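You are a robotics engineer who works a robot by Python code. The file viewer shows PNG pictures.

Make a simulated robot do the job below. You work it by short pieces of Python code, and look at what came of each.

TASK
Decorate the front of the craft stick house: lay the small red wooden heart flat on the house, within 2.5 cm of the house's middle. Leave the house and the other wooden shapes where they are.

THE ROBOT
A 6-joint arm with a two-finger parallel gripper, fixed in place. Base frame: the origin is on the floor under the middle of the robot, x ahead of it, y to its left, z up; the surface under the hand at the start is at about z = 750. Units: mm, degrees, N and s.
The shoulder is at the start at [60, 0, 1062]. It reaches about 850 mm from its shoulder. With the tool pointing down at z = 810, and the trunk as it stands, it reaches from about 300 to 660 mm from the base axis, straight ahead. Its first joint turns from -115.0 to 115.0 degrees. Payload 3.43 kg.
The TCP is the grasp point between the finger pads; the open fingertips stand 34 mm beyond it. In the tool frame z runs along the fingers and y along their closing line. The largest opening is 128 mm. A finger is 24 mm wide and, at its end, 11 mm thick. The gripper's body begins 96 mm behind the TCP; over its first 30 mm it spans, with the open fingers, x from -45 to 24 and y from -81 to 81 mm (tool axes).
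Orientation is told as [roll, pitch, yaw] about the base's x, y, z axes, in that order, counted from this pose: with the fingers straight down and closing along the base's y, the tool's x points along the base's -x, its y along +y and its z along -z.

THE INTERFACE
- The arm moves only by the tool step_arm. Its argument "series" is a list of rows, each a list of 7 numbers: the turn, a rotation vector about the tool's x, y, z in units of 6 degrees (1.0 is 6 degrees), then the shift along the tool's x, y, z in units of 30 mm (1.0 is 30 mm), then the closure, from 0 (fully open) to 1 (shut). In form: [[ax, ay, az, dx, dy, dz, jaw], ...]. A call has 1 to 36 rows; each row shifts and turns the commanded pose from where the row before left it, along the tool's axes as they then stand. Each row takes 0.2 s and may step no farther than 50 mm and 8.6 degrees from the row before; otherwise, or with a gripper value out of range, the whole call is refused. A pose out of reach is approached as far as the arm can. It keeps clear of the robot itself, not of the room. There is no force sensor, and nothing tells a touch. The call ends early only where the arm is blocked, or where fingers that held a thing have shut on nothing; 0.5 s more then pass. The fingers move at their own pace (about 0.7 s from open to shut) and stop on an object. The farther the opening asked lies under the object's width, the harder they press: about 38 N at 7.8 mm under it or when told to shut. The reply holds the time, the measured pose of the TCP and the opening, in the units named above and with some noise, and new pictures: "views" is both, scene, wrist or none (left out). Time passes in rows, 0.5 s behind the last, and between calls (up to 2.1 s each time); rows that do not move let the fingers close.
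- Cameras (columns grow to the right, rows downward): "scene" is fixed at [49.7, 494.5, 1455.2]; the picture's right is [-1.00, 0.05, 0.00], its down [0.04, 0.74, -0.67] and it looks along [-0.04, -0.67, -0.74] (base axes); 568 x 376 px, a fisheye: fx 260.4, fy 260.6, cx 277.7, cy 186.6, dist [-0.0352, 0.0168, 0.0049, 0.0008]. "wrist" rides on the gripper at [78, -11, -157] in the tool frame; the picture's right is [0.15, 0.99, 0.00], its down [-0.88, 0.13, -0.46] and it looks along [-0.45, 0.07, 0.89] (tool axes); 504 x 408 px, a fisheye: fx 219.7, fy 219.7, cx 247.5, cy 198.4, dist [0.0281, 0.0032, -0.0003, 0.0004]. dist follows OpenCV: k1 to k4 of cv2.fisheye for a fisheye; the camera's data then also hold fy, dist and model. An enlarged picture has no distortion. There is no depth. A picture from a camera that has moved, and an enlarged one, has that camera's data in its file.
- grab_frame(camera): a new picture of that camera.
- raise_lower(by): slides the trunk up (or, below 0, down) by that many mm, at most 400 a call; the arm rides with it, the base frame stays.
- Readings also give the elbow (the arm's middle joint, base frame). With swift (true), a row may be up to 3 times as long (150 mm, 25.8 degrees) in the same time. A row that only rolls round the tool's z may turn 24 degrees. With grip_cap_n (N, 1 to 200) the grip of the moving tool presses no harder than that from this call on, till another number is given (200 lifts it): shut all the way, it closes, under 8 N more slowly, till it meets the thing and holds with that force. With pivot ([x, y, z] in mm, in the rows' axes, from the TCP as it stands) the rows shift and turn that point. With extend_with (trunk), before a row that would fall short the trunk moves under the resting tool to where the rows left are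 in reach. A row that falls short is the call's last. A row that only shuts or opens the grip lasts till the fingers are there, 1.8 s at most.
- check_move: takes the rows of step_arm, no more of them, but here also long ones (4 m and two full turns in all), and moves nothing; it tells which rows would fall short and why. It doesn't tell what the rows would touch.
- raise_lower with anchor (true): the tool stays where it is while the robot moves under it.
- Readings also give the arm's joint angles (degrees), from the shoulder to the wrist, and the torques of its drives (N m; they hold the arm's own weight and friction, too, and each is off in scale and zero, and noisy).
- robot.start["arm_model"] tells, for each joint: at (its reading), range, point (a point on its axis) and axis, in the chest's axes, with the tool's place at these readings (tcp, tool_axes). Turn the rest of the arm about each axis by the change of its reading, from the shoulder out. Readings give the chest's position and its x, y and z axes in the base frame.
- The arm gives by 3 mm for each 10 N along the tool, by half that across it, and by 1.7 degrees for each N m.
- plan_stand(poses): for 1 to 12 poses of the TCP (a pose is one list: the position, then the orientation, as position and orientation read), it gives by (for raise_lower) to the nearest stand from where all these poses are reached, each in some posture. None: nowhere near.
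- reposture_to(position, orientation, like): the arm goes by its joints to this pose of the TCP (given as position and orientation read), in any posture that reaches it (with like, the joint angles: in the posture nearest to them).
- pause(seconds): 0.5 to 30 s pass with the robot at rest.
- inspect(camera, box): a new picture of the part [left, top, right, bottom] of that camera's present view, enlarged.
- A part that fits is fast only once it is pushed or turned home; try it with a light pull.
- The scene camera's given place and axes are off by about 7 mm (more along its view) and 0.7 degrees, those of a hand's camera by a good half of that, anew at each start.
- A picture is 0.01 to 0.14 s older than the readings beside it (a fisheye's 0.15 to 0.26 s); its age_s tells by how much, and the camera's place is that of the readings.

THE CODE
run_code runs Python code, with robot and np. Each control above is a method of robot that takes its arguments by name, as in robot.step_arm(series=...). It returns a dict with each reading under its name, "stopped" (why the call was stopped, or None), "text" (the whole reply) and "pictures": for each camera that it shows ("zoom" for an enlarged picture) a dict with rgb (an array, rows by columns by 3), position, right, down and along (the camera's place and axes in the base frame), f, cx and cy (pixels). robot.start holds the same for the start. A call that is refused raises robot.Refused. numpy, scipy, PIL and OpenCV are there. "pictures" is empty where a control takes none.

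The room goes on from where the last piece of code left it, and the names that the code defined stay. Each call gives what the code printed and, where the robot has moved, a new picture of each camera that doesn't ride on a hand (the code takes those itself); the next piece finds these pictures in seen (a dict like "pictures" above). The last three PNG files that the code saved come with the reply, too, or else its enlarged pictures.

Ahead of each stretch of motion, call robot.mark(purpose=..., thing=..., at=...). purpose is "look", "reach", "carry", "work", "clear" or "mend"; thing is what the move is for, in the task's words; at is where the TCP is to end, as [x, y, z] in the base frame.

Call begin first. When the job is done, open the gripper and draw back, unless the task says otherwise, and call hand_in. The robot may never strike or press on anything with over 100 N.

Request:
begin()

```text
The code runs in /workdir/runs/start0.
t: 0.0
position: [428.2, 114.9, 1041.9]
orientation: [0.0, 0.0, 0.0]
opening: 128.0
joint angles: [-17.3, 9.9, 0.0, 97.5, 0.0, 72.6, 17.3]
joint torques: [-0.54, -9.93, -0.17, -5.68, -0.05, -0.05, 0.02]
elbow: [140.5, 24.6, 1350.9]
trunk travel left (down, up): [-742.0, 248.0]
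chest position: [0.6, 0.9, 1062.7]
chest axes: [[1.0, 0.0, 0.0], [0.0, 1.0, 0.0], [0.0, 0.0, 1.0]]
at 0 s; pictures: scene
```

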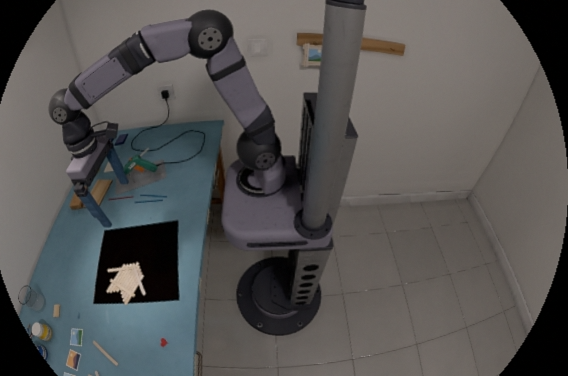

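```python
from PIL import Image
print(robot.start.keys())
print(robot.start["arm_model"])
r=robot.inspect(camera="scene", box=[0,200,230,376])
z=r["pictures"]["zoom"]; Image.fromarray(z["rgb"]).save("z1.png"); print({k:v for k,v in z.items() if k!="rgb"}, z["rgb"].shape)
r=robot.grab_frame(camera="wrist")
w0=r["pictures"]["wrist"]; Image.fromarray(w0["rgb"]).resize((1008,816),Image.LANCZOS).save("w0.png"); print({k:v for k,v in w0.items() if k!="rgb"})
print(r["text"])
```

```text
dict_keys(['stopped', 'text', 't', 'position', 'orientation', 'opening', 'joint angles', 'joint torques', 'elbow', 'trunk travel left (down, up)', 'chest position', 'chest axes', 'pictures', 'arm_model'])
{'at': [-17.33, 9.86, 0.0, 97.51, 0.0, 72.64, 17.32], 'range': [[-112.0, 112.0], [-18.0, 155.0], [0.0, 0.0], [2.0, 147.0], [-164.0, 164.0], [-115.0, 115.0], [-172.0, 172.0]], 'point': [[60.0, 0.0, -100.0], [60.0, 0.0, 0.0], [74.6, 4.5, 87.8], [141.5, 25.4, 286.6], [239.8, 56.1, 291.1], [427.5, 114.6, 229.6], [427.5, 114.6, 159.6]], 'axis': [[0.0, 0.0, -1.0], [-0.2978, 0.9546, 0.0], [0.0, 0.0, 0.0], [-0.2978, 0.9546, 0.0], [0.9111, 0.2842, -0.2984], [-0.2978, 0.9546, 0.0], [0.0, 0.0, -1.0]], 'slides': [False, False, False, False, False, False, False], 'tcp': [427.5, 114.6, -21.4], 'tool_axes': [[-1.0, -0.0001, 0.0], [-0.0001, 1.0, 0.0], [0.0, 0.0, -1.0]]}
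{'position': array([  49.7,  494.5, 1455.2]), 'right': array([-0.9985,  0.0542,  0.    ]), 'down': array([ 0.04  ,  0.737 , -0.6747]), 'along': array([-0.0366, -0.6737, -0.7381]), 'f': 271.5, 'cx': 582.0, 'cy': -14.3, 'age_s': 0.214} (568, 568, 3)
{'position': array([ 350.5,  102. , 1198.8]), 'right': array([-1.467e-01,  9.892e-01, -6.000e-04]), 'down': array([0.8806, 0.1308, 0.4555]), 'along': array([ 0.4506,  0.0663, -0.8902]), 'f': 219.7, 'cx': 247.5, 'cy': 198.4, 'fy': 219.7, 'dist': array([ 0.0281,  0.0032, -0.0003,  0.0004]), 'model': 'fisheye', 'age_s': 0.209}
taken
at 0 s; pictures: z1.png, w0.png
```

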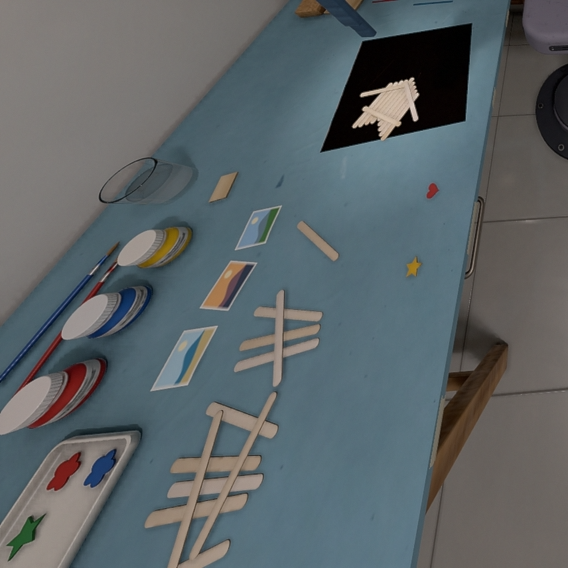

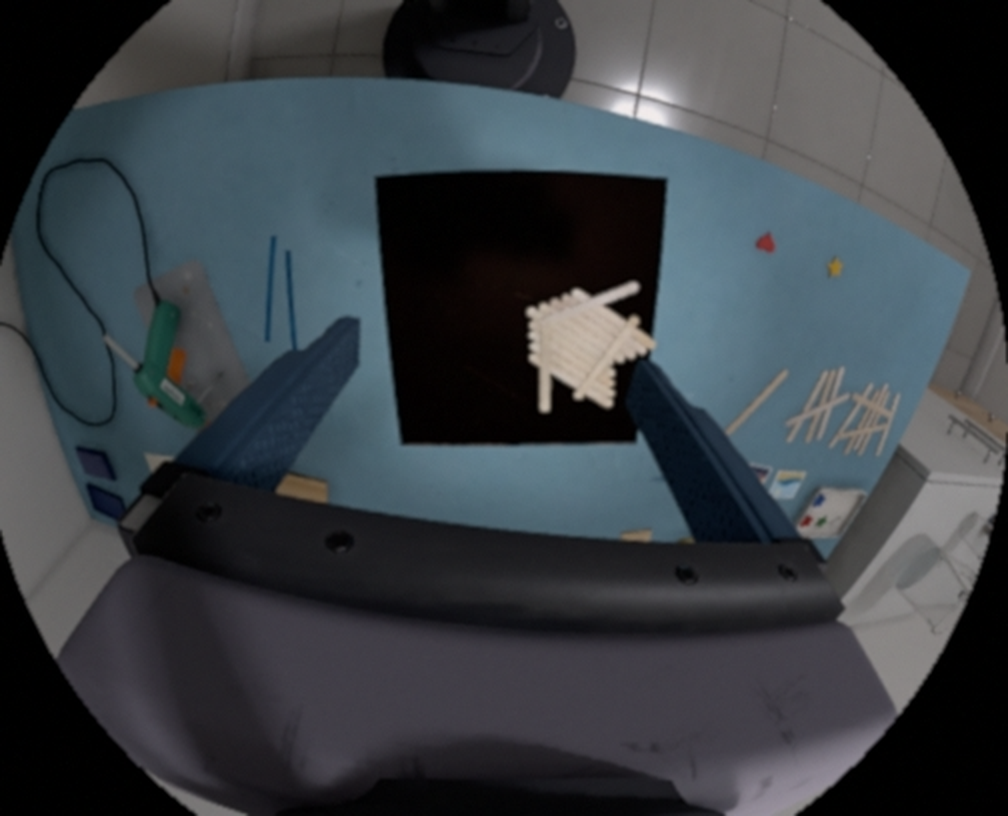

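```python
def insp(cam,box,name):
    r=robot.inspect(camera=cam, box=box)
    z=r["pictures"]["zoom"]; Image.fromarray(z["rgb"]).save(name); print(name,{k:v for k,v in z.items() if k!="rgb"}, z["rgb"].shape)
    return z
sh=insp("scene",[146,324,182,360],"sh.png")
sH=insp("scene",[92,250,162,320],"sH.png")
wh=insp("wrist",[362,101,404,143],"wh.png")
```

```text
sh.png {'position': array([  49.7,  494.5, 1455.2]), 'right': array([-0.9985,  0.0542,  0.    ]), 'down': array([ 0.04  ,  0.737 , -0.6747]), 'along': array([-0.0366, -0.6737, -0.7381]), 'f': 2035.2, 'cx': 1424.9, 'cy': -1269.7, 'age_s': 0.214} (568, 568, 3)
sH.png {'position': array([  49.7,  494.5, 1455.2]), 'right': array([-0.9985,  0.0542,  0.    ]), 'down': array([ 0.04  ,  0.737 , -0.6747]), 'along': array([-0.0366, -0.6737, -0.7381]), 'f': 1107.1, 'cx': 1112.0, 'cy': -264.2, 'age_s': 0.214} (568, 568, 3)
wh.png {'position': array([ 350.5,  102. , 1198.8]), 'right': array([-1.467e-01,  9.892e-01, -6.000e-04]), 'down': array([0.8806, 0.1308, 0.4555]), 'along': array([ 0.4506,  0.0663, -0.8902]), 'f': 1515.8, 'cx': -881.1, 'cy': 895.9, 'age_s': 0.209} (504, 504, 3)
at 0 s; pictures: sh.png, sH.png, wh.png
```

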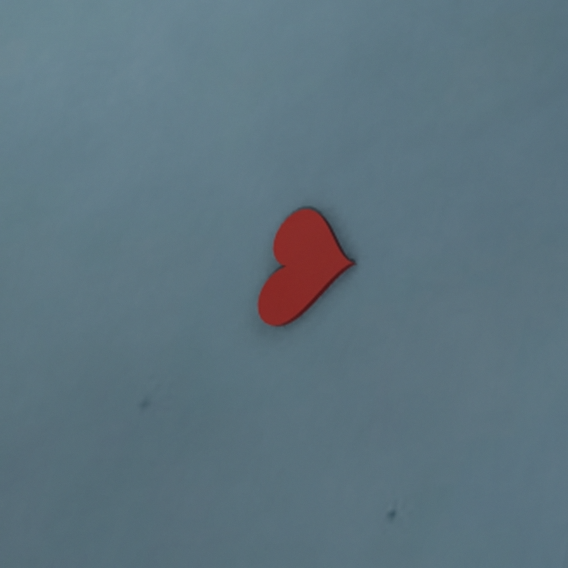

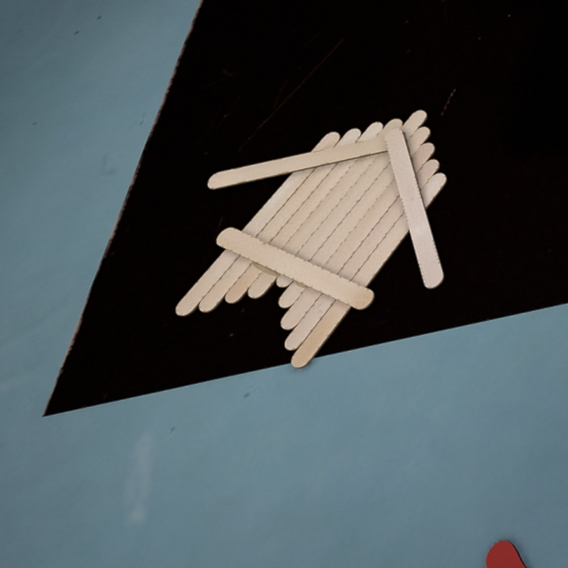

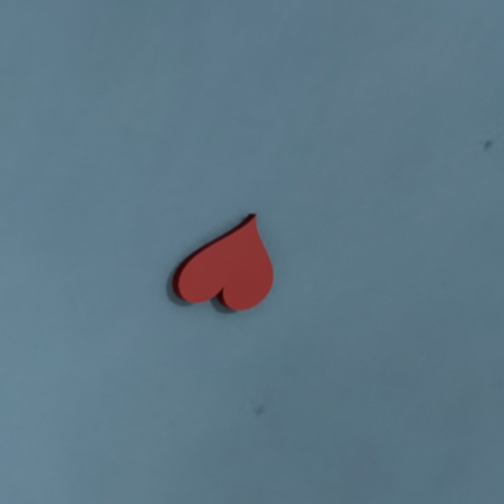

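```python
wH=insp("wrist",[250,128,338,216],"wH.png")
def ray(p,u,v):
    d=p["along"]+p["right"]*(u-p["cx"])/p["f"]+p["down"]*(v-p["cy"])/p["f"]
    return np.array(p["position"],float), d/np.linalg.norm(d)
def onz(p,u,v,z):
    o,d=ray(p,u,v); return o+d*(z-o[2])/d[2]
def tri(rs):
    A=np.zeros((3,3));b=np.zeros(3)
    for o,d in rs:
        M=np.eye(3)-np.outer(d,d);A+=M;b+=M@o
    x=np.linalg.solve(A,b)
    return x,[np.linalg.norm(np.cross(x-o,d)) for o,d in rs]
print("tip",tri([ray(sh,354,262),ray(wh,255,216)]))
print("notch",tri([ray(sh,286,265),ray(wh,223,288)]))
print("spot",tri([ray(sh,392,514),ray(wh,487,145)]))
print("spot2",tri([ray(sh,145,403),ray(wh,259,409)]))
import cv2
def ortho(p,cx,cy,z,half,s):
    # top view: right = +y, down = +x
    n=int(2*half*s)
    g=(np.arange(n)+0.5)/s-half
    Y,X=np.meshgrid(cy+g,cx+g)
    D=np.stack([X,Y,np.full_like(X,z)],-1)-p["position"]
    a=D@p["along"]
    u=(D@p["right"])/a*p["f"]+p["cx"]; v=(D@p["down"])/a*p["f"]+p["cy"]
    return cv2.remap(p["rgb"],u.astype(np.float32),v.astype(np.float32),cv2.INTER_CUBIC)
print(onz(sh,305,265,752),onz(wh,225,268,752))
c=onz(wh,225,268,752)
Image.fromarray(np.hstack([ortho(sh,c[0],c[1],752,35,8),ortho(wh,c[0],c[1],752,35,8)])).save("o1.png")
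c2=onz(sH,330,230,754);print(c2)
Image.fromarray(np.hstack([ortho(sH,c2[0],c2[1],754,100,3),ortho(wH,c2[0],c2[1],754,100,3)])).save("o2.png")
```

```text
wH.png {'position': array([ 350.5,  102. , 1198.8]), 'right': array([-1.467e-01,  9.892e-01, -6.000e-04]), 'down': array([0.8806, 0.1308, 0.4555]), 'along': array([ 0.4506,  0.0663, -0.8902]), 'f': 1150.6, 'cx': -13.3, 'cy': 404.4, 'age_s': 0.209} (504, 504, 3)
tip (array([334.07806782, 408.79369861, 757.02385591]), [np.float64(6.760368485019583), np.float64(6.760368485019666)])
notch (array([352.23423717, 408.60991834, 757.41608997]), [np.float64(6.7902672387289975), np.float64(6.790267238728936)])
spot (array([309.13817332, 462.17433341, 755.36336514]), [np.float64(6.933567215525322), np.float64(6.933567215525448)])
spot2 (array([381.09077813, 436.31675288, 754.27348429]), [np.float64(7.077063905055334), np.float64(7.0770639050553275)])
[355.93700818 411.16298567 752.        ] [341.71328007 405.8286417  752.        ]
[512.91101522 236.09508223 754.        ]
at 0 s; pictures: wH.png, o1.png, o2.png
```

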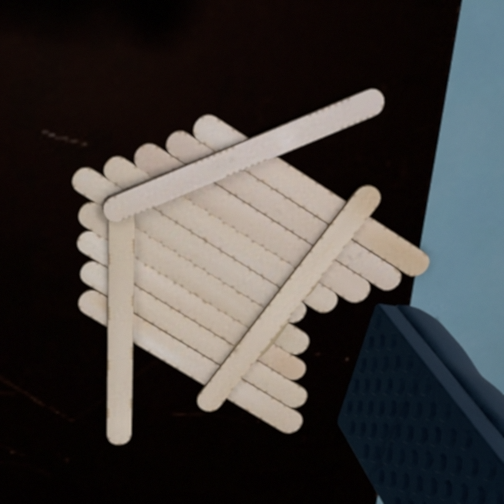

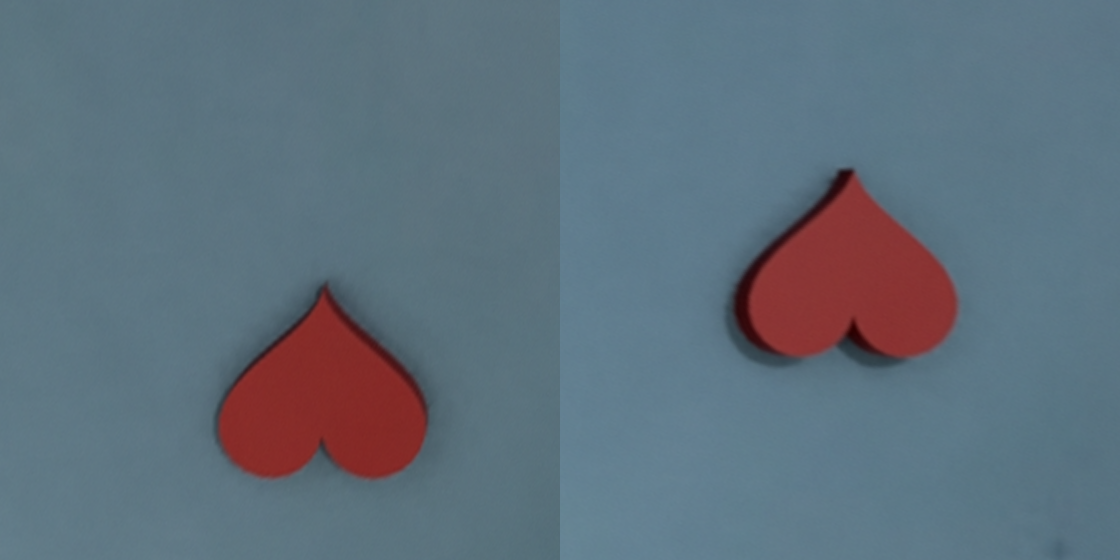

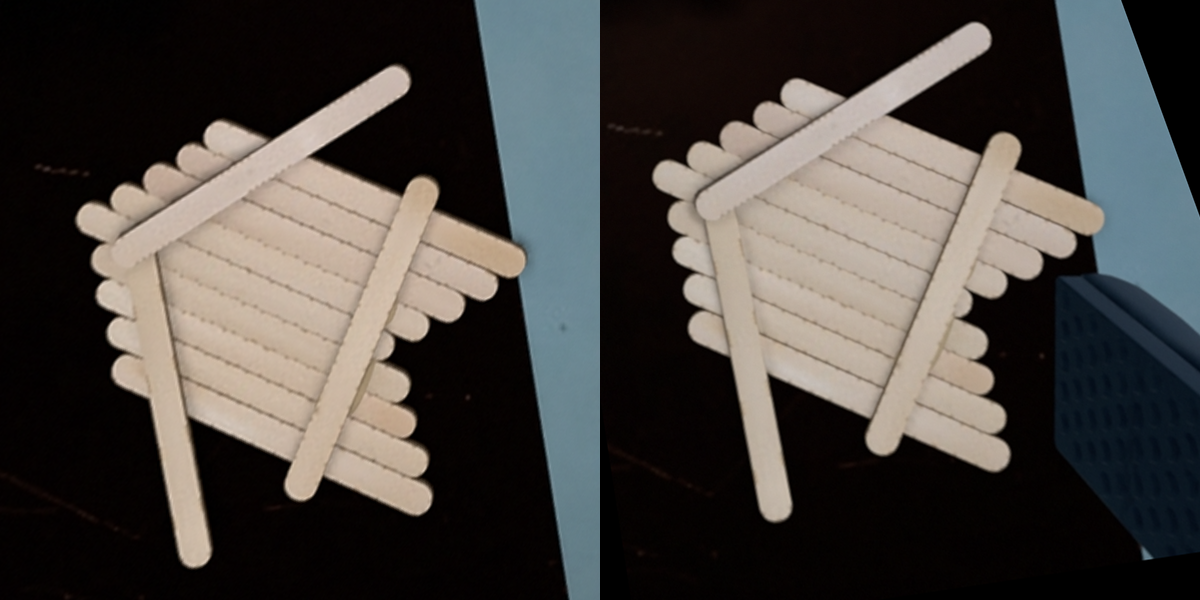

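```python
tr=insp("wrist",[390,230,440,280],"tray.png")
fL0=insp("wrist",[150,145,200,195],"fL0.png")
fR0=insp("wrist",[298,170,348,220],"fR0.png")
r=robot.grab_frame(camera="wrist"); print({k:v for k,v in r.items() if k!="pictures"})
print({k:v for k,v in robot.start.items() if k not in("pictures","arm_model")})
```

```text
tray.png {'position': array([ 350.5,  102. , 1198.8]), 'right': array([-1.467e-01,  9.892e-01, -6.000e-04]), 'down': array([0.8806, 0.1308, 0.4555]), 'along': array([ 0.4506,  0.0663, -0.8902]), 'f': 1059.5, 'cx': -796.0, 'cy': -112.0, 'age_s': 0.209} (504, 504, 3)
fL0.png {'position': array([ 350.5,  102. , 1198.8]), 'right': array([-1.467e-01,  9.892e-01, -6.000e-04]), 'down': array([0.8806, 0.1308, 0.4555]), 'along': array([ 0.4506,  0.0663, -0.8902]), 'f': 1880.1, 'cx': 911.3, 'cy': 515.1, 'age_s': 0.209} (504, 504, 3)
fR0.png {'position': array([ 350.5,  102. , 1198.8]), 'right': array([-1.467e-01,  9.892e-01, -6.000e-04]), 'down': array([0.8806, 0.1308, 0.4555]), 'along': array([ 0.4506,  0.0663, -0.8902]), 'f': 1880.1, 'cx': -430.2, 'cy': 283.5, 'age_s': 0.209} (504, 504, 3)
{'stopped': None, 'text': 'taken', 'taken': ''}
{'stopped': None, 'text': 't: 0.0\nposition: [428.2, 114.9, 1041.9]\norientation: [0.0, 0.0, 0.0]\nopening: 128.0\njoint angles: [-17.3, 9.9, 0.0, 97.5, 0.0, 72.6, 17.3]\njoint torques: [-0.54, -9.93, -0.17, -5.68, -0.05, -0.05, 0.02]\nelbow: [140.5, 24.6, 1350.9]\ntrunk travel left (down, up): [-742.0, 248.0]\nchest position: [0.6, 0.9, 1062.7]\nchest axes: [[1.0, 0.0, 0.0], [0.0, 1.0, 0.0], [0.0, 0.0, 1.0]]', 't': 0.0, 'position': [428.2, 114.9, 1041.9], 'orientation': [0.0, 0.0, 0.0], 'opening': 128.0, 'joint angles': [-17.3, 9.9, 0.0, 97.5, 0.0, 72.6, 17.3], 'joint torques': [-0.54, -9.93, -0.17, -5.68, -0.05, -0.05, 0.02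], 'elbow': [140.5, 24.6, 1350.9], 'trunk travel left (down, up)': [-742.0, 248.0], 'chest position': [0.6, 0.9, 1062.7], 'chest axes': [[1.0, 0.0, 0.0], [0.0, 1.0, 0.0], [0.0, 0.0, 1.0]]}
at 0 s; pictures: tray.png, fL0.png, fR0.png
```

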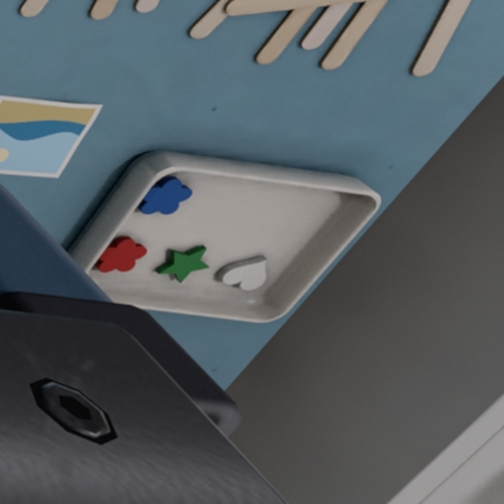

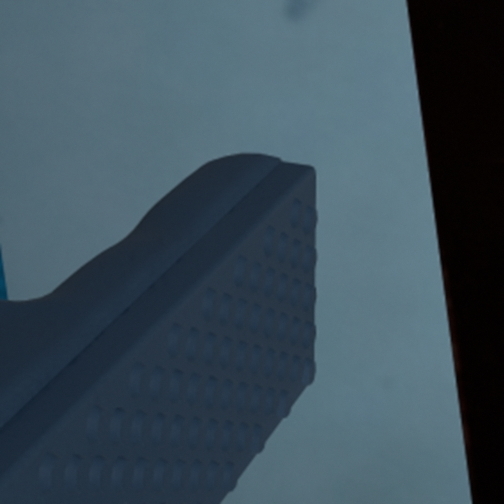

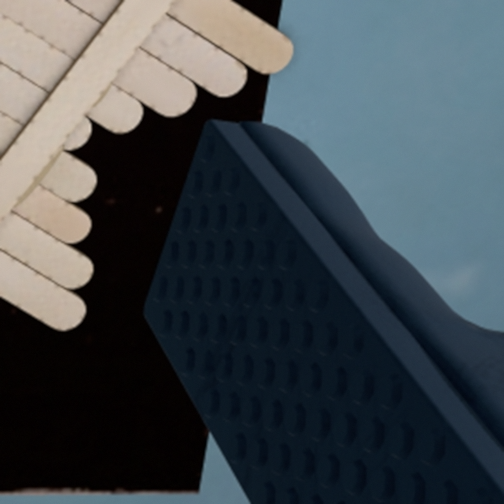

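```python
from scipy.spatial.transform import Rotation as Rot
P0=np.array(robot.start["position"])
for p,u,v in [(fL0,314,168),(fL0,314,376),(fR0,209,120),(fR0,144,312)]:
    q=onz(p,u,v,1198.8-157-34); print(q-p["position"], q-P0)
R0=np.diag([-1.,1,-1])
def Rof(o): return Rot.from_euler("xyz",o,degrees=True).as_matrix()@R0
def rows_from(path,p,R):
    rows=[]
    for q,Rq,j in path:
        rv=Rot.from_matrix(R.T@Rq).as_rotvec(degrees=True)/6
        d=R.T@(np.array(q)-p)/30
        rows.append([*map(float,rv),*map(float,d),float(j)]); p=np.array(q,float);R=Rq
    return rows
print(robot.check_move(series=rows_from([([345,407,850],R0,.6),([345,407,784],R0,.6),([345,407,830],R0,.6),([500,225,830],Rof([0,0,-113]),.6),([500,225,788],Rof([0,0,-113]),.6)],P0,R0))["text"])
print(robot.plan_stand(poses=[[345,407,784,0,0,0],[500,225,788,0,0,-113]])["text"])
# more start-pose pictures for later triangulation
A=[]
for i,b in enumerate([[360,95,450,185],[350,170,450,270],[170,70,350,250]]):
    A.append(insp("wrist",b,f"A{i}.png"))
```

```text
[  65.61383324  -53.35529035 -191.        ] [-12.08616676 -66.25529035 -34.1       ]
[  89.33801362  -53.27391102 -191.        ] [ 11.63801362 -66.17391102 -34.1       ]
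[  66.57050499   80.34910473 -191.        ] [-11.12949501  67.44910473 -34.1       ]
[  90.61539471   80.07573454 -191.        ] [ 12.91539471  67.17573454 -34.1       ]
every row is in reach
by: 0.0
A0.png {'position': array([ 350.5,  102. , 1198.8]), 'right': array([-1.467e-01,  9.892e-01, -6.000e-04]), 'down': array([0.8806, 0.1308, 0.4555]), 'along': array([ 0.4506,  0.0663, -0.8902]), 'f': 600.7, 'cx': -335.3, 'cy': 485.9, 'age_s': 0.209} (504, 504, 3)
A1.png {'position': array([ 350.5,  102. , 1198.8]), 'right': array([-1.467e-01,  9.892e-01, -6.000e-04]), 'down': array([0.8806, 0.1308, 0.4555]), 'along': array([ 0.4506,  0.0663, -0.8902]), 'f': 614.9, 'cx': -308.5, 'cy': 162.9, 'age_s': 0.209} (504, 504, 3)
A2.png {'position': array([ 350.5,  102. , 1198.8]), 'right': array([-1.467e-01,  9.892e-01, -6.000e-04]), 'down': array([0.8806, 0.1308, 0.4555]), 'along': array([ 0.4506,  0.0663, -0.8902]), 'f': 515.9, 'cx': 212.6, 'cy': 368.2, 'age_s': 0.209} (504, 504, 3)
at 0 s; pictures: scene, A0.png, A1.png, A2.png
```

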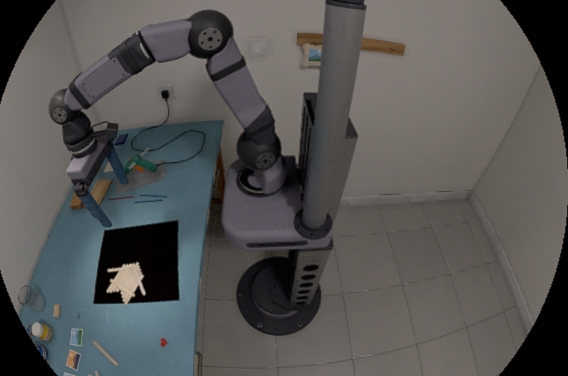

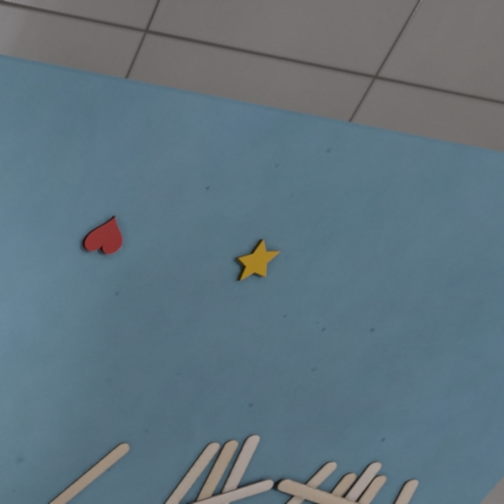

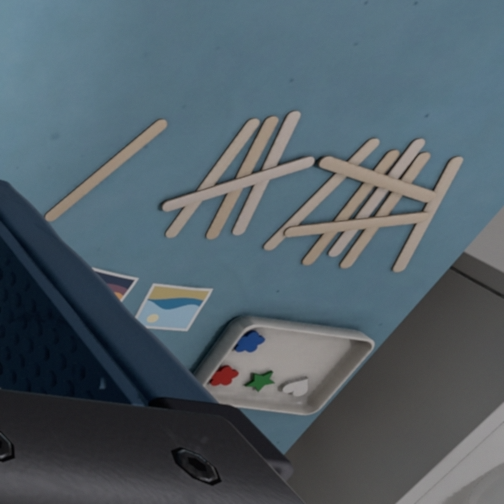

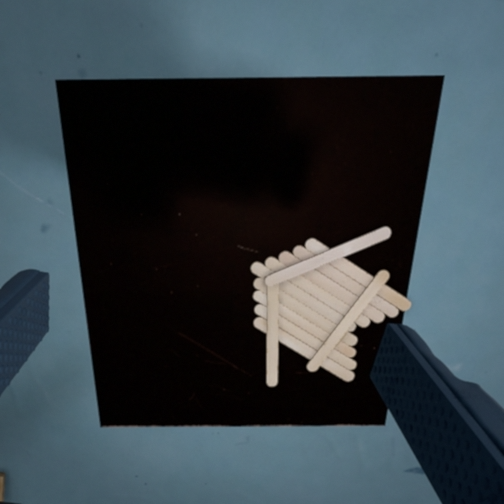

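```python
def prof(n):
    # trapezoid-like speed profile, n steps
    w=np.minimum(np.minimum(np.arange(1,n+1)-0.4,np.arange(n,0,-1)-0.4),2.6); return np.cumsum(w)/w.sum()
def bez(ctrl,ss):
    ctrl=np.array(ctrl,float); from math import comb
    t=np.linspace(0,1,400);k=len(ctrl)-1
    C=sum(comb(k,i)*((1-t)**(k-i)*t**i)[:,None]*ctrl[i] for i in range(k+1))
    L=np.r_[0,np.cumsum(np.linalg.norm(np.diff(C,axis=0),axis=1))];L/=L[-1]
    return np.stack([np.interp(ss,L,C[:,i]) for i in range(3)],1)
cmd=np.array([428.2,114.6,1041.7]); Rc=R0.copy()
T1=np.array([347,407,835.])
ss=prof(12); pts=bez([cmd,[352,390,990],T1],ss)
J=1-44/128
rows=rows_from([(q,R0,J*min(1,s*1.2)) for q,s in zip(pts,ss)],cmd,Rc)
print([round(np.linalg.norm(r_[3:6])*30) for r_ in rows])
robot.mark(purpose="reach",thing="small red wooden heart",at=[347,407,785])
r1=robot.step_arm(series=rows,views="wrist"); cmd=T1.copy()
print(r1["text"])
w1=r1["pictures"]["wrist"]; Image.fromarray(w1["rgb"]).resize((1008,816),Image.LANCZOS).save("w1.png"); print({k:v for k,v in w1.items() if k!="rgb"})
```

```text
[9, 25, 41, 41, 41, 41, 41, 41, 41, 40, 25, 9]
t: 2.8
position: [346.8, 406.6, 832.9]
orientation: [0.0, -0.3, 0.1]
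opening: 44.0
joint angles: [-54.9, 45.9, 0.0, 82.3, -0.2, 51.7, 54.8]
joint torques: [-0.29, -16.32, -0.15, -4.65, 0.02, -0.13, -0.03]
elbow: [195.6, 195.7, 1244.1]
joints allow a turn about the tool's z of: [110.0, -220.0]
trunk travel left (down, up): [-742.0, 248.0]
chest position: [0.5, 0.9, 1062.7]
chest axes: [[1.0, 0.0, 0.0001], [0.0, 1.0, 0.0], [-0.0001, 0.0, 1.0]]
{'position': array([269.1, 396.3, 990.5]), 'right': array([-1.515e-01,  9.884e-01, -4.000e-04]), 'down': array([0.878 , 0.1347, 0.4594]), 'along': array([ 0.4541,  0.0692, -0.8882]), 'f': 219.7, 'cx': 247.5, 'cy': 198.4, 'fy': 219.7, 'dist': array([ 0.0281,  0.0032, -0.0003,  0.0004]), 'model': 'fisheye', 'age_s': 0.209}
at 3 s; pictures: scene, w1.png
```

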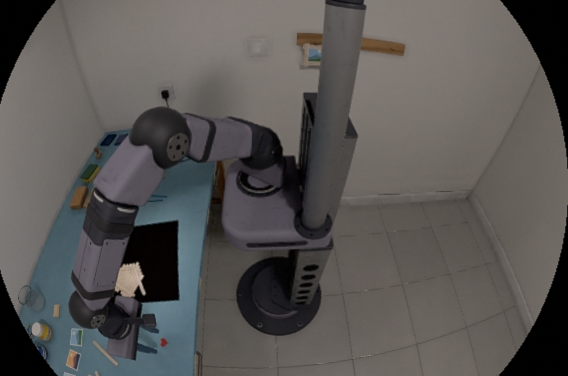

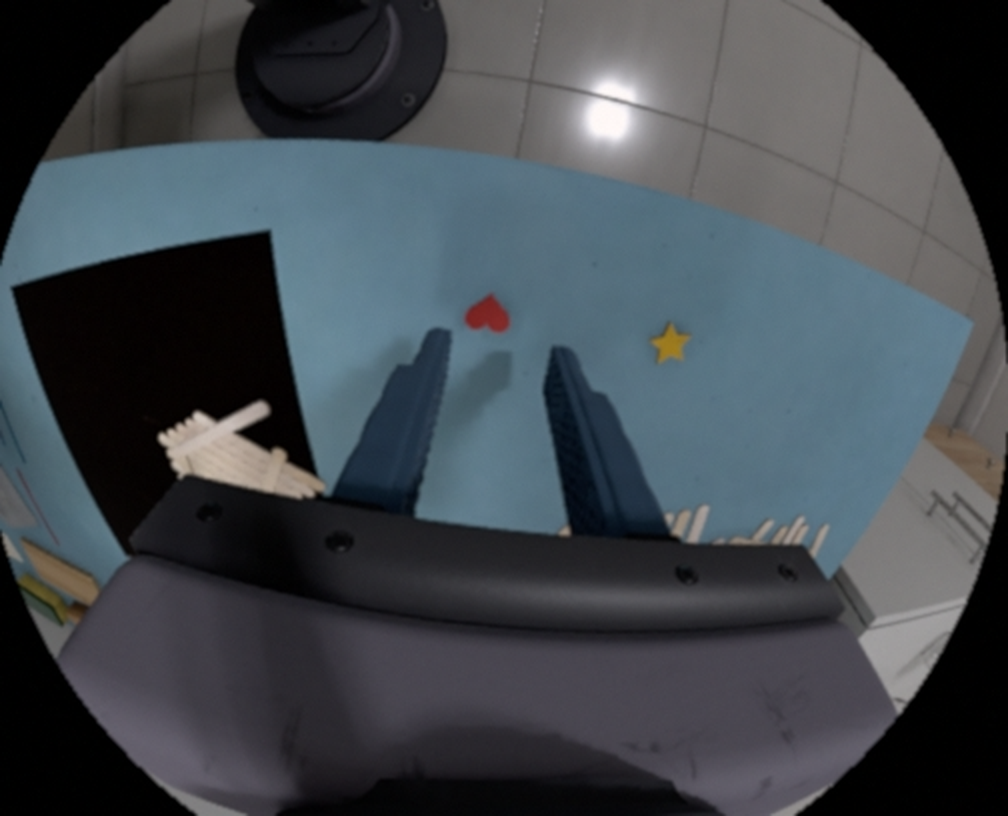

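```python
B0=insp("wrist",[205,130,295,220],"B0.png")
B1=insp("wrist",[270,100,400,230],"B1.png")
B2=insp("wrist",[70,170,170,260],"B2.png")
```

```text
B0.png {'position': array([269.1, 396.3, 990.5]), 'right': array([-1.515e-01,  9.884e-01, -4.000e-04]), 'down': array([0.878 , 0.1347, 0.4594]), 'along': array([ 0.4541,  0.0692, -0.8882]), 'f': 1178.2, 'cx': 237.7, 'cy': 384.9, 'age_s': 0.209} (504, 504, 3)
B1.png {'position': array([269.1, 396.3, 990.5]), 'right': array([-1.515e-01,  9.884e-01, -4.000e-04]), 'down': array([0.878 , 0.1347, 0.4594]), 'along': array([ 0.4541,  0.0692, -0.8882]), 'f': 646.9, 'cx': -66.9, 'cy': 380.8, 'age_s': 0.209} (504, 504, 3)
B2.png {'position': array([269.1, 396.3, 990.5]), 'right': array([-1.515e-01,  9.884e-01, -4.000e-04]), 'down': array([0.878 , 0.1347, 0.4594]), 'along': array([ 0.4541,  0.0692, -0.8882]), 'f': 740.1, 'cx': 775.7, 'cy': 177.8, 'age_s': 0.209} (504, 504, 3)
at 3 s; pictures: B0.png, B1.png, B2.png
```

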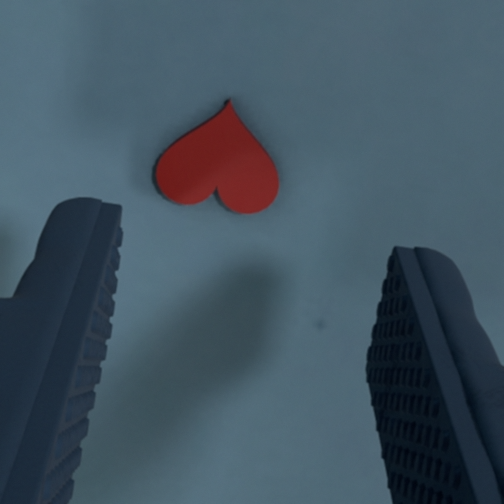

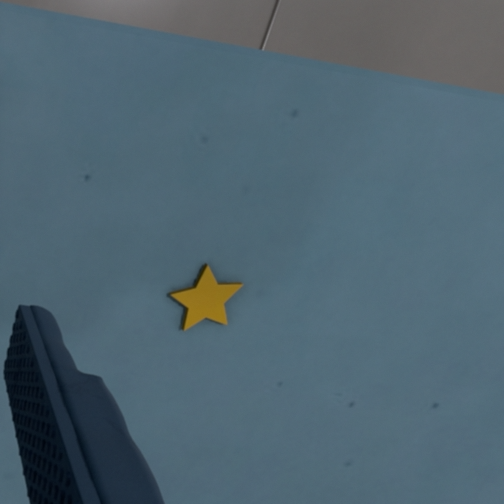

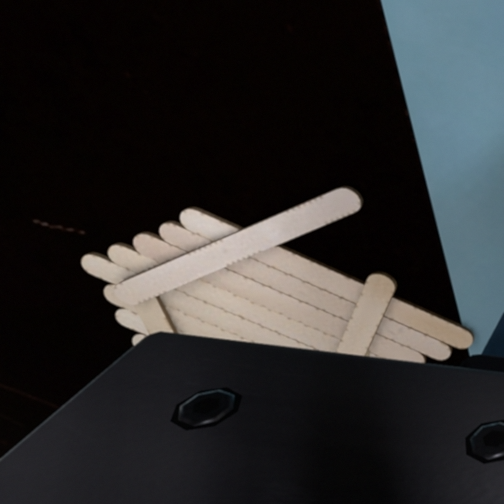

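```python
B3=insp("wrist",[110,90,160,140],"B3.png")
B4=insp("wrist",[222,136,266,180],"B4.png")
S1=insp("scene",[132,318,182,368],"S1.png")
```

```text
B3.png {'position': array([269.1, 396.3, 990.5]), 'right': array([-1.515e-01,  9.884e-01, -4.000e-04]), 'down': array([0.878 , 0.1347, 0.4594]), 'along': array([ 0.4541,  0.0692, -0.8882]), 'f': 1429.9, 'cx': 1116.3, 'cy': 896.1, 'age_s': 0.209} (504, 504, 3)
B4.png {'position': array([269.1, 396.3, 990.5]), 'right': array([-1.515e-01,  9.884e-01, -4.000e-04]), 'down': array([0.878 , 0.1347, 0.4594]), 'along': array([ 0.4541,  0.0692, -0.8882]), 'f': 1880.1, 'cx': 282.9, 'cy': 605.7, 'age_s': 0.209} (504, 504, 3)
S1.png {'position': array([  49.7,  494.5, 1455.2]), 'right': array([-0.9985,  0.0542,  0.    ]), 'down': array([ 0.04  ,  0.737 , -0.6747]), 'along': array([-0.0366, -0.6737, -0.7381]), 'f': 1403.0, 'cx': 1146.7, 'cy': -828.3, 'age_s': 0.215} (568, 568, 3)
at 3 s; pictures: B3.png, B4.png, S1.png
```

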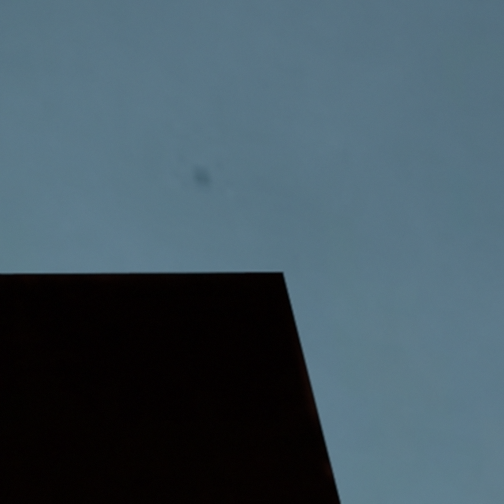

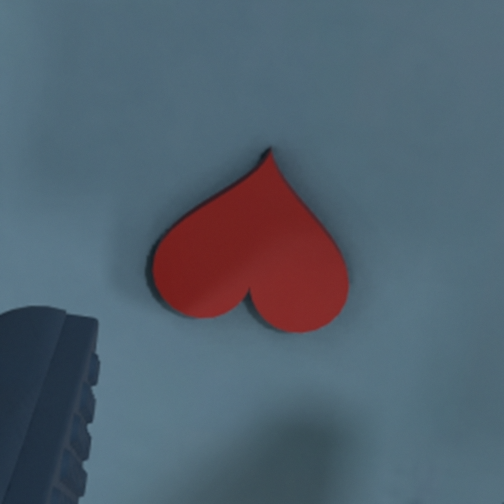

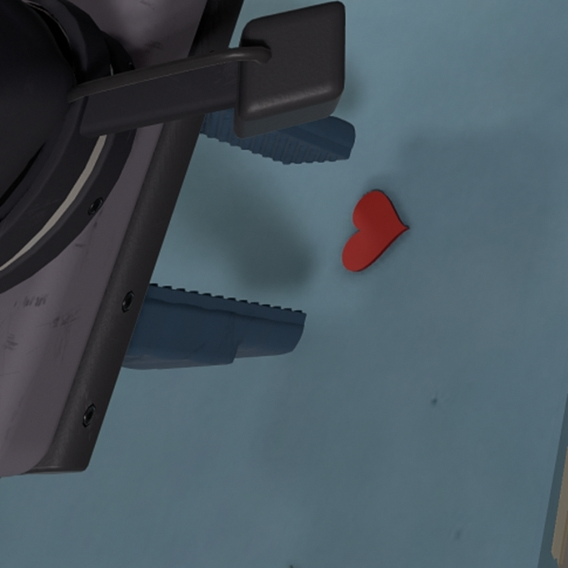

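```python
from scipy.optimize import least_squares
from scipy.ndimage import gaussian_filter
def spot(p,u,v,r=6):
    g=p["rgb"].astype(float).mean(2); d=gaussian_filter(g,r*1.5)-gaussian_filter(g,1.0)
    for _ in range(3):
        ui,vi=int(round(u)),int(round(v)); W=d[vi-r:vi+r+1,ui-r:ui+r+1]; W=np.clip(W-0.4*W.max(),0,None)
        yy,xx=np.mgrid[vi-r:vi+r+1,ui-r:ui+r+1]; u=(W*xx).sum()/W.sum(); v=(W*yy).sum()/W.sum()
    return (p,u,v)
# view ids: 0 start wrist, 1 hover wrist, 's' scene
obs={
 "s1":("T",[(0,*spot(wh,487,145)),(1,*spot(B1,87,177)),("s",*spot(sh,392,514))]),
 "s2":("T",[(0,*spot(wh,259,409)),(1,*spot(B0,320,324)),("s",*spot(sh,145,403))]),
 "s3":("T",[(0,*spot(A[0],329,150,4)),(1,*spot(B1,294,113))]),
 "s4":("T",[(0,*spot(A[0],372,330,4)),(1,*spot(B1,435,405))]),
 "s5":("T",[(0,*spot(A[0],323,329,4)),(1,*spot(B1,351,404,4))]),
 "s6":("T",[(0,*spot(A[2],421,52,4)),(1,*spot(B3,202,177,10))]),
 "mat":("F",[(0,A[2],443.5,75.5),(1,B3,283,272)]),
 "tip":("H",[(0,wh,255.5,215.5),(1,B4,271,150),("s",sh,352,261)]),
 "notch":("H",[(0,wh,223,287),(1,B4,249,286),("s",sh,286,265)]),
 "st1":("F",[(0,A[0],280,253),(1,B1,243,284)]),
 "st2":("F",[(0,A[0],240,280.5),(1,B1,184,330)]),
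}
poses={0:(np.array([428.2,114.9,1041.9]),Rof([0,0,0]),w0),1:(np.array(r1["position"]),Rof(r1["orientation"]),w1)}
def camR(p): return np.stack([p["right"],p["down"],p["along"]],1)
for k,(P,R,w) in poses.items(): print(k,R.T@(w["position"]-P),np.round(R.T@camR(w),4).T.tolist())
Cm=Rot.from_matrix(R0.T@camR(w0)).as_matrix(); cm=np.array([78,-11,-157.])
fing=[(fL0,315,167,-1,128),(fR0,209,120,1,128),(B4,98,318,-1,44),(B0,121.5,205,-1,44),(B0,395,246,1,44)]
fingS=[(1,S1,350,157,-1,44),(1,S1,306,313,1,44)]
def proj(p,C,c,X):
    d=C.T@(X-c); return np.array([d[0]/d[2]*p["f"]+p["cx"],d[1]/d[2]*p["f"]+p["cy"]])
def solve(obs,poses,fing,fingS):
    names=list(obs); ks=list(poses)
    def un(x):
        D=dict(Cw=Cm@Rot.from_rotvec(x[0:3],degrees=True).as_matrix(),cw=cm+x[3:6],
          Cs=Rot.from_matrix(camR(sh)).as_matrix()@Rot.from_rotvec(x[6:9],degrees=True).as_matrix(),cs=sh["position"]+x[9:12],zt=x[12],th=x[13],b=x[14])
        i=15;D["pose"]={}
        for k in ks:
            D["pose"][k]=(poses[k][0]+x[i:i+3],Rot.from_rotvec(x[i+3:i+6],degrees=True).as_matrix()@poses[k][1]); i+=6
        D["X"]={n:x[i+3*j:i+3*j+3] for j,n in enumerate(names)}
        D["cam"]={k:(R@D["Cw"],P+R@D["cw"]) for k,(P,R) in D["pose"].items()}; D["cam"]["s"]=(D["Cs"],D["cs"])
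        return D
    def res(x):
        D=un(x); r=[*(x[0:3]/0.4),*(x[3:6]/4),*(x[6:9]/0.7),*(x[9:12]/7),(x[12]-750)/10,(x[13]-3)/1,(x[14]-1)/1]
        for j,k in enumerate(ks): r+=[*(x[15+6*j:18+6*j]/0.5),*(x[18+6*j:21+6*j]/0.06)]
        for n,(ty,os_) in obs.items():
            X=D["X"][n]
            for k,p,u,v in os_: r+=[*((proj(p,*D["cam"][k],X)-[u,v])/(0.7 if ty=="T" else 1.2))]
            if ty=="T": r.append((X[2]-D["zt"])/0.05)
            if ty=="H": r.append((X[2]-D["zt"]-D["th"])/0.05)
        for p,u,v,s,o in fing: r+=[*((proj(p,D["Cw"],D["cw"],np.array([11.5,s*(o/2+D["b"]),34]))-[u,v])/1.5)]
        for k,p,u,v,s,o in fingS:
            P,R=D["pose"][k]; r+=[*((proj(p,*D["cam"]["s"],P+R@np.array([11.5,s*(o/2+D["b"]),34]))-[u,v])/2)]
        return np.array(r)
    x0=np.r_[np.zeros(12),750,3,1,np.zeros(6*len(ks)),np.concatenate([onz(*obs[n][1][0][1:],751) for n in names])]
    s=least_squares(res,x0); cov=np.linalg.inv(s.jac.T@s.jac); sd=np.sqrt(np.diag(cov))
    np.set_printoptions(precision=2,suppress=True)
    print("cost",s.cost,len(s.fun)-len(x0),"max",np.abs(s.fun).max(),np.abs(s.fun).argmax()); print(s.x[:15]); print(sd[:15]); print(s.x[15:15+6*len(ks)])
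    D=un(s.x)
    for n in names: print(n,D["X"][n])
    return D
D=solve(obs,poses,fing,fingS)
def fix(p,k):
    C,c=D["cam"][k]; q=dict(p); q.update(position=c,right=C[:,0],down=C[:,1],along=C[:,2]); return q
zh=D["zt"]+D["th"]
Image.fromarray(np.hstack([ortho(fix(B4,1),345,407,zh,25,10),ortho(fix(wh,0),345,407,zh,25,10),ortho(fix(sh,"s"),345,407,zh,25,10)])).save("o1.png")
zz=D["zt"]+4
Image.fromarray(np.hstack([ortho(fix(B2,1),505,225,zz,100,2.5),ortho(fix(wH,0),505,225,zz,100,2.5),ortho(fix(sH,"s"),505,225,zz,100,2.5)])).save("o2.png")
```

```text
0 [  77.7  -12.9 -156.9] [[0.1467, 0.9892, 0.0006], [-0.8806, 0.1308, -0.4555], [-0.4506, 0.0663, 0.8902]]
1 [  76.8916053   -10.1643723  -158.00476755] [[0.1498, 0.9887, -0.0004], [-0.8806, 0.1332, -0.4548], [-0.4496, 0.0684, 0.8906]]
cost 58.491900346220525 41 max 5.528186819124618 56
[  0.73  -1.26  -0.59  -3.96   3.11   4.25   0.91   0.91  -0.47  -3.3
   0.19  -0.44 739.96   4.26   0.88]
[0.17 0.11 0.08 0.6  0.43 0.68 0.31 0.28 0.26 3.67 4.04 3.61 1.09 0.35
 0.18]
[ 0.25  0.16  0.01  0.08 -0.02  0.01 -0.24 -0.16  0.02 -0.13  0.04 -0.03]
s1 [303.31 453.39 739.97]
s2 [375.97 426.59 739.98]
s3 [271.69 518.34 739.96]
s4 [371.89 620.7  739.96]
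s5 [377.02 586.3  739.96]
s6 [293.5  250.78 739.94]
mat [304.94 264.51 744.23]
tip [328.15 398.9  744.22]
notch [346.28 398.65 744.22]
st1 [333.24 522.72 741.06]
st2 [354.68 505.78 742.19]
at 3 s; pictures: o1.png, o2.png
```

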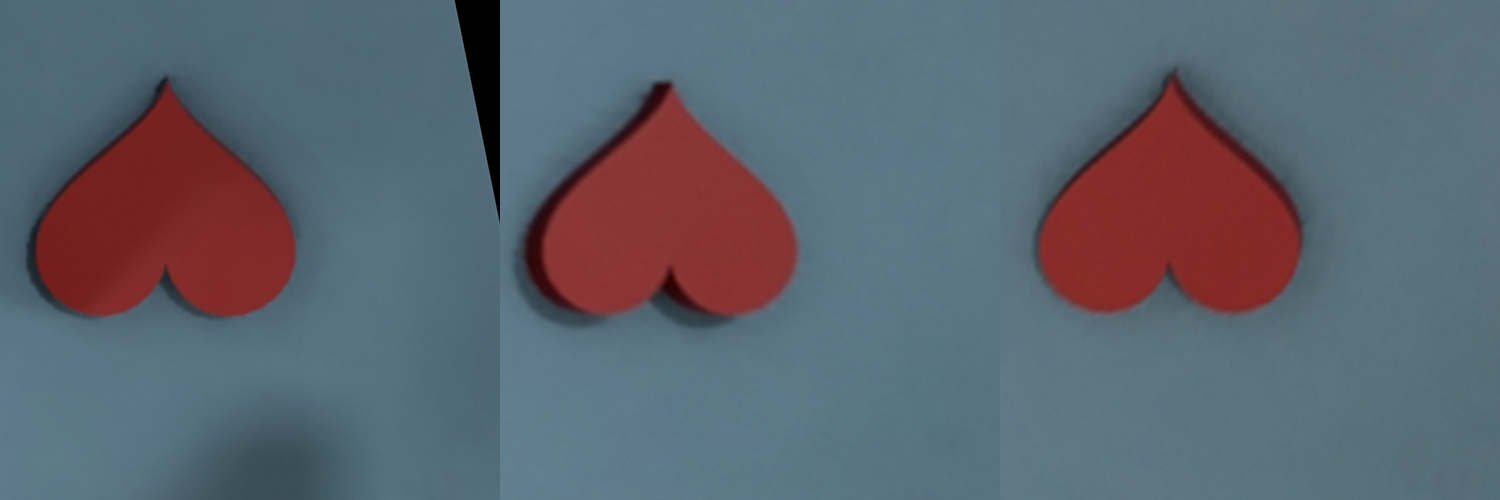

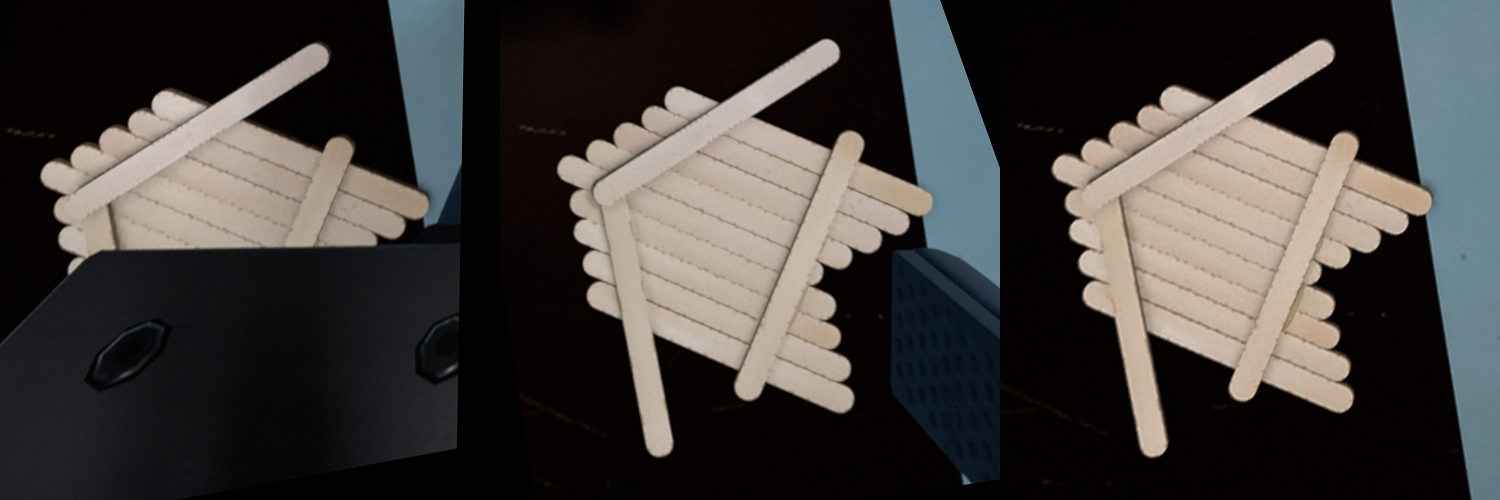

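```python
def fishproj(w,X):
    d=camR(w).T@(X-w["position"]); r=np.hypot(d[0],d[1]); th=np.arctan2(r,d[2]); k=w["dist"]
    t=th*(1+k[0]*th**2+k[1]*th**4+k[2]*th**6+k[3]*th**8); return np.array([w["cx"]+w["f"]*t*d[0]/r,w["cy"]+w["fy"]*t*d[1]/r])
for u,v in [(147,31),(377,77)]:
    X=onz(A[0],u,v,0);print(X,fishproj(w1,X))
B5=insp("wrist",[255,5,375,95],"B5.png")
B6=insp("wrist",[0,125,40,165],"B6.png")
B7=insp("wrist",[320,220,430,290],"B7.png")
```

```text
[ 26.41 840.78   0.  ] [353.37  63.26]
[  28.3  1250.16    0.  ] [418.69  91.23]
B5.png {'position': array([269.1, 396.3, 990.5]), 'right': array([-0.15,  0.99, -0.  ]), 'down': array([0.88, 0.13, 0.46]), 'along': array([ 0.45,  0.07, -0.89]), 'f': 585.2, 'cx': -21.5, 'cy': 798.1, 'age_s': 0.209} (504, 504, 3)
B6.png {'position': array([269.1, 396.3, 990.5]), 'right': array([-0.15,  0.99, -0.  ]), 'down': array([0.88, 0.13, 0.46]), 'along': array([ 0.45,  0.07, -0.89]), 'f': 261.0, 'cx': 559.7, 'cy': 559.7, 'age_s': 0.209} (504, 504, 3)
B7.png {'position': array([269.1, 396.3, 990.5]), 'right': array([-0.15,  0.99, -0.  ]), 'down': array([0.88, 0.13, 0.46]), 'along': array([ 0.45,  0.07, -0.89]), 'f': 630.7, 'cx': -216.0, 'cy': 39.0, 'age_s': 0.209} (504, 504, 3)
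at 3 s; pictures: B5.png, B6.png, B7.png
```

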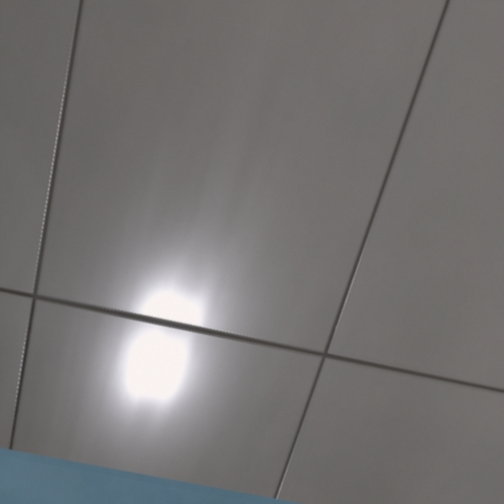

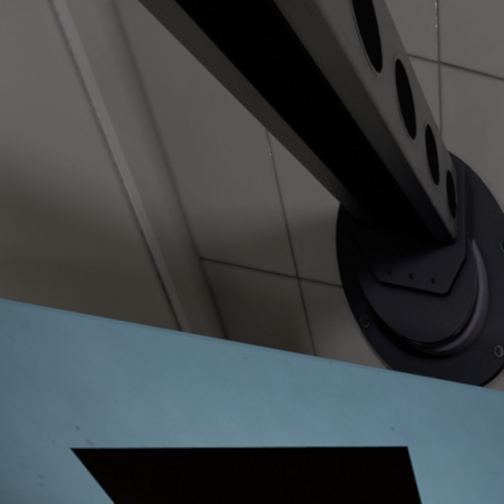

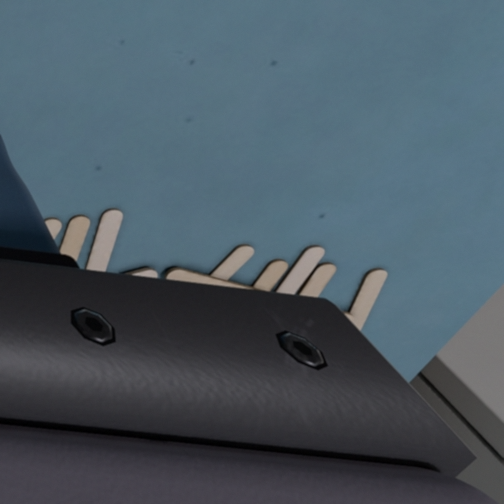

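```python
B8=insp("wrist",[398,71,438,111],"B8.png")
S2=insp("scene",[150,205,215,320],"S2.png")
def crop(p,u,v,r=20,s=8):
    im=Image.fromarray(p["rgb"]).crop((int(u)-r,int(v)-r,int(u)+r,int(v)+r)).resize((2*r*s,2*r*s),Image.BICUBIC); a=np.array(im).astype(float)
    a=(a-a.min())/(a.max()-a.min())*255; a=a.astype(np.uint8).copy()
    cv2.drawMarker(a,(int((u-int(u)+r+.5)*s),int((v-int(v)+r+.5)*s)),(255,0,0),cv2.MARKER_CROSS,10,1); return a
L=[(A[2],443.5,75.5),(A[2],56,80),spot(A[2],421,52,4),spot(A[2],79,56,4),(B6,70,448),spot(B6,77,428,4),(A[0],147,31),(A[0],377,77)]
cs=[crop(*l,r=15) for l in L]
Image.fromarray(np.vstack([np.hstack(cs[:4]),np.hstack(cs[4:])])).save("c.png")
```

```text
B8.png {'position': array([269.1, 396.3, 990.5]), 'right': array([-0.15,  0.99, -0.  ]), 'down': array([0.88, 0.13, 0.46]), 'along': array([ 0.45,  0.07, -0.89]), 'f': 1066.0, 'cx': -908.4, 'cy': 987.8, 'age_s': 0.209} (504, 504, 3)
S2.png {'position': array([  49.7,  494.5, 1455.2]), 'right': array([-1.  ,  0.05,  0.  ]), 'down': array([ 0.04,  0.74, -0.67]), 'along': array([-0.04, -0.67, -0.74]), 'f': 1015.8, 'cx': 716.2, 'cy': -73.5, 'age_s': 0.215} (568, 568, 3)
at 3 s; pictures: B8.png, S2.png, c.png
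```

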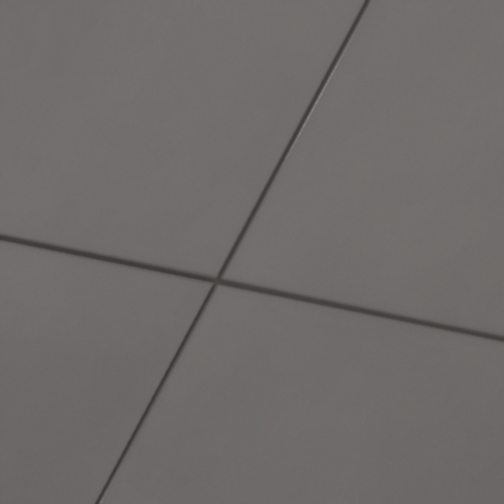

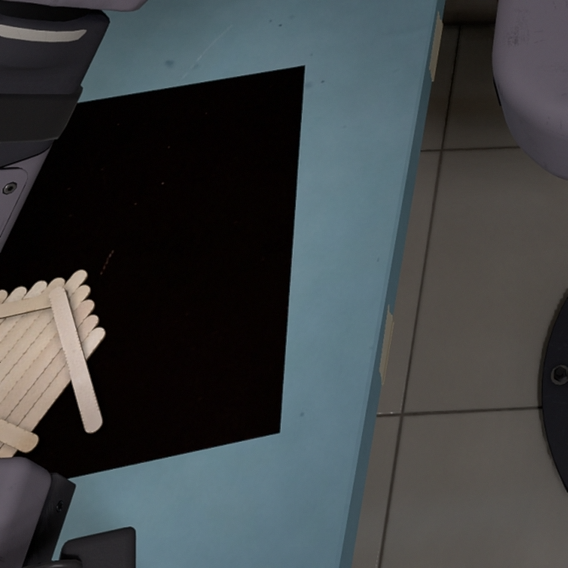

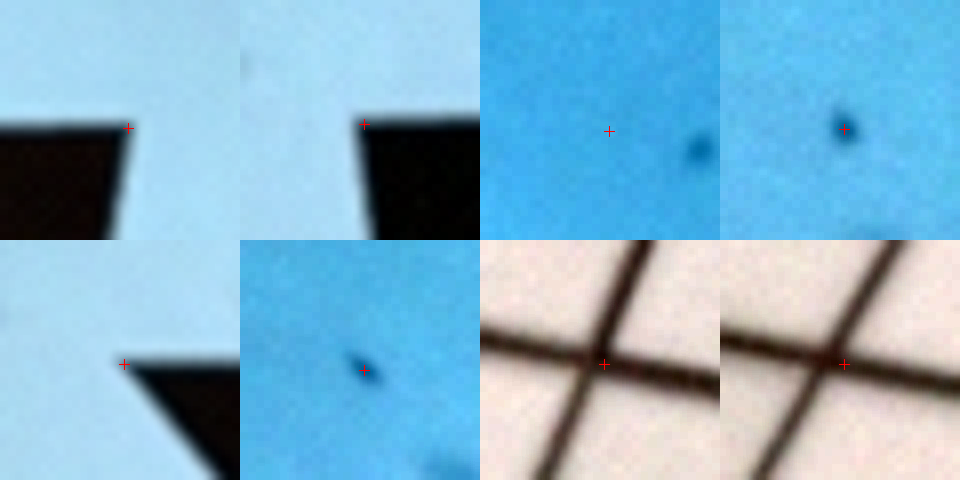

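```python
u6=spot(A[2],421,52,4); 
obs["s6"]=("T",[(0,*spot(A[2],u6[1]+11.2,u6[2]+2.2,4)),(1,*spot(B3,202,177,10)),("s",*spot(S2,301,414,4))])
obs["s7"]=("T",[(0,*spot(A[2],79,56,4)),(1,*spot(B6,77,428,4)),("s",*spot(S2,324,82,4))])
obs["s8"]=("T",[(0,*spot(A[0],382,439,4)),(1,*spot(B7,321,216,4))])
obs["mat"]=("F",[(0,A[2],443.8,74.6),(1,B3,283,272),("s",S2,279.5,432.5)])
obs["mat2"]=("F",[(0,A[2],55,79.5),(1,B6,69.7,447.5),("s",S2,304.5,65)])
obs["f1"]=("G",[(0,A[0],146.2,30),(1,B5,325.5,353.5)])
obs["f2"]=("G",[(0,A[0],375.2,76.2),(1,B8,216.5,281)])
L=[o[1:] for n in obs for o in obs[n][1]]+[f[:3] for f in fing]+[f[1:4] for f in fingS]
lab=[f"{n}-{o[0]}" for n in obs for o in obs[n][1]]+["f"]*7
cs=[]
for l,t in zip(L,lab):
    a=crop(*l,r=10); cv2.putText(a,t,(2,12),0,0.45,(255,255,0)); cs.append(a)
while len(cs)%8: cs.append(np.zeros_like(cs[0]))
Image.fromarray(np.vstack([np.hstack(cs[i:i+8]) for i in range(0,len(cs),8)])).save("c.png")
```

```text
at 3 s; pictures: c.png
```

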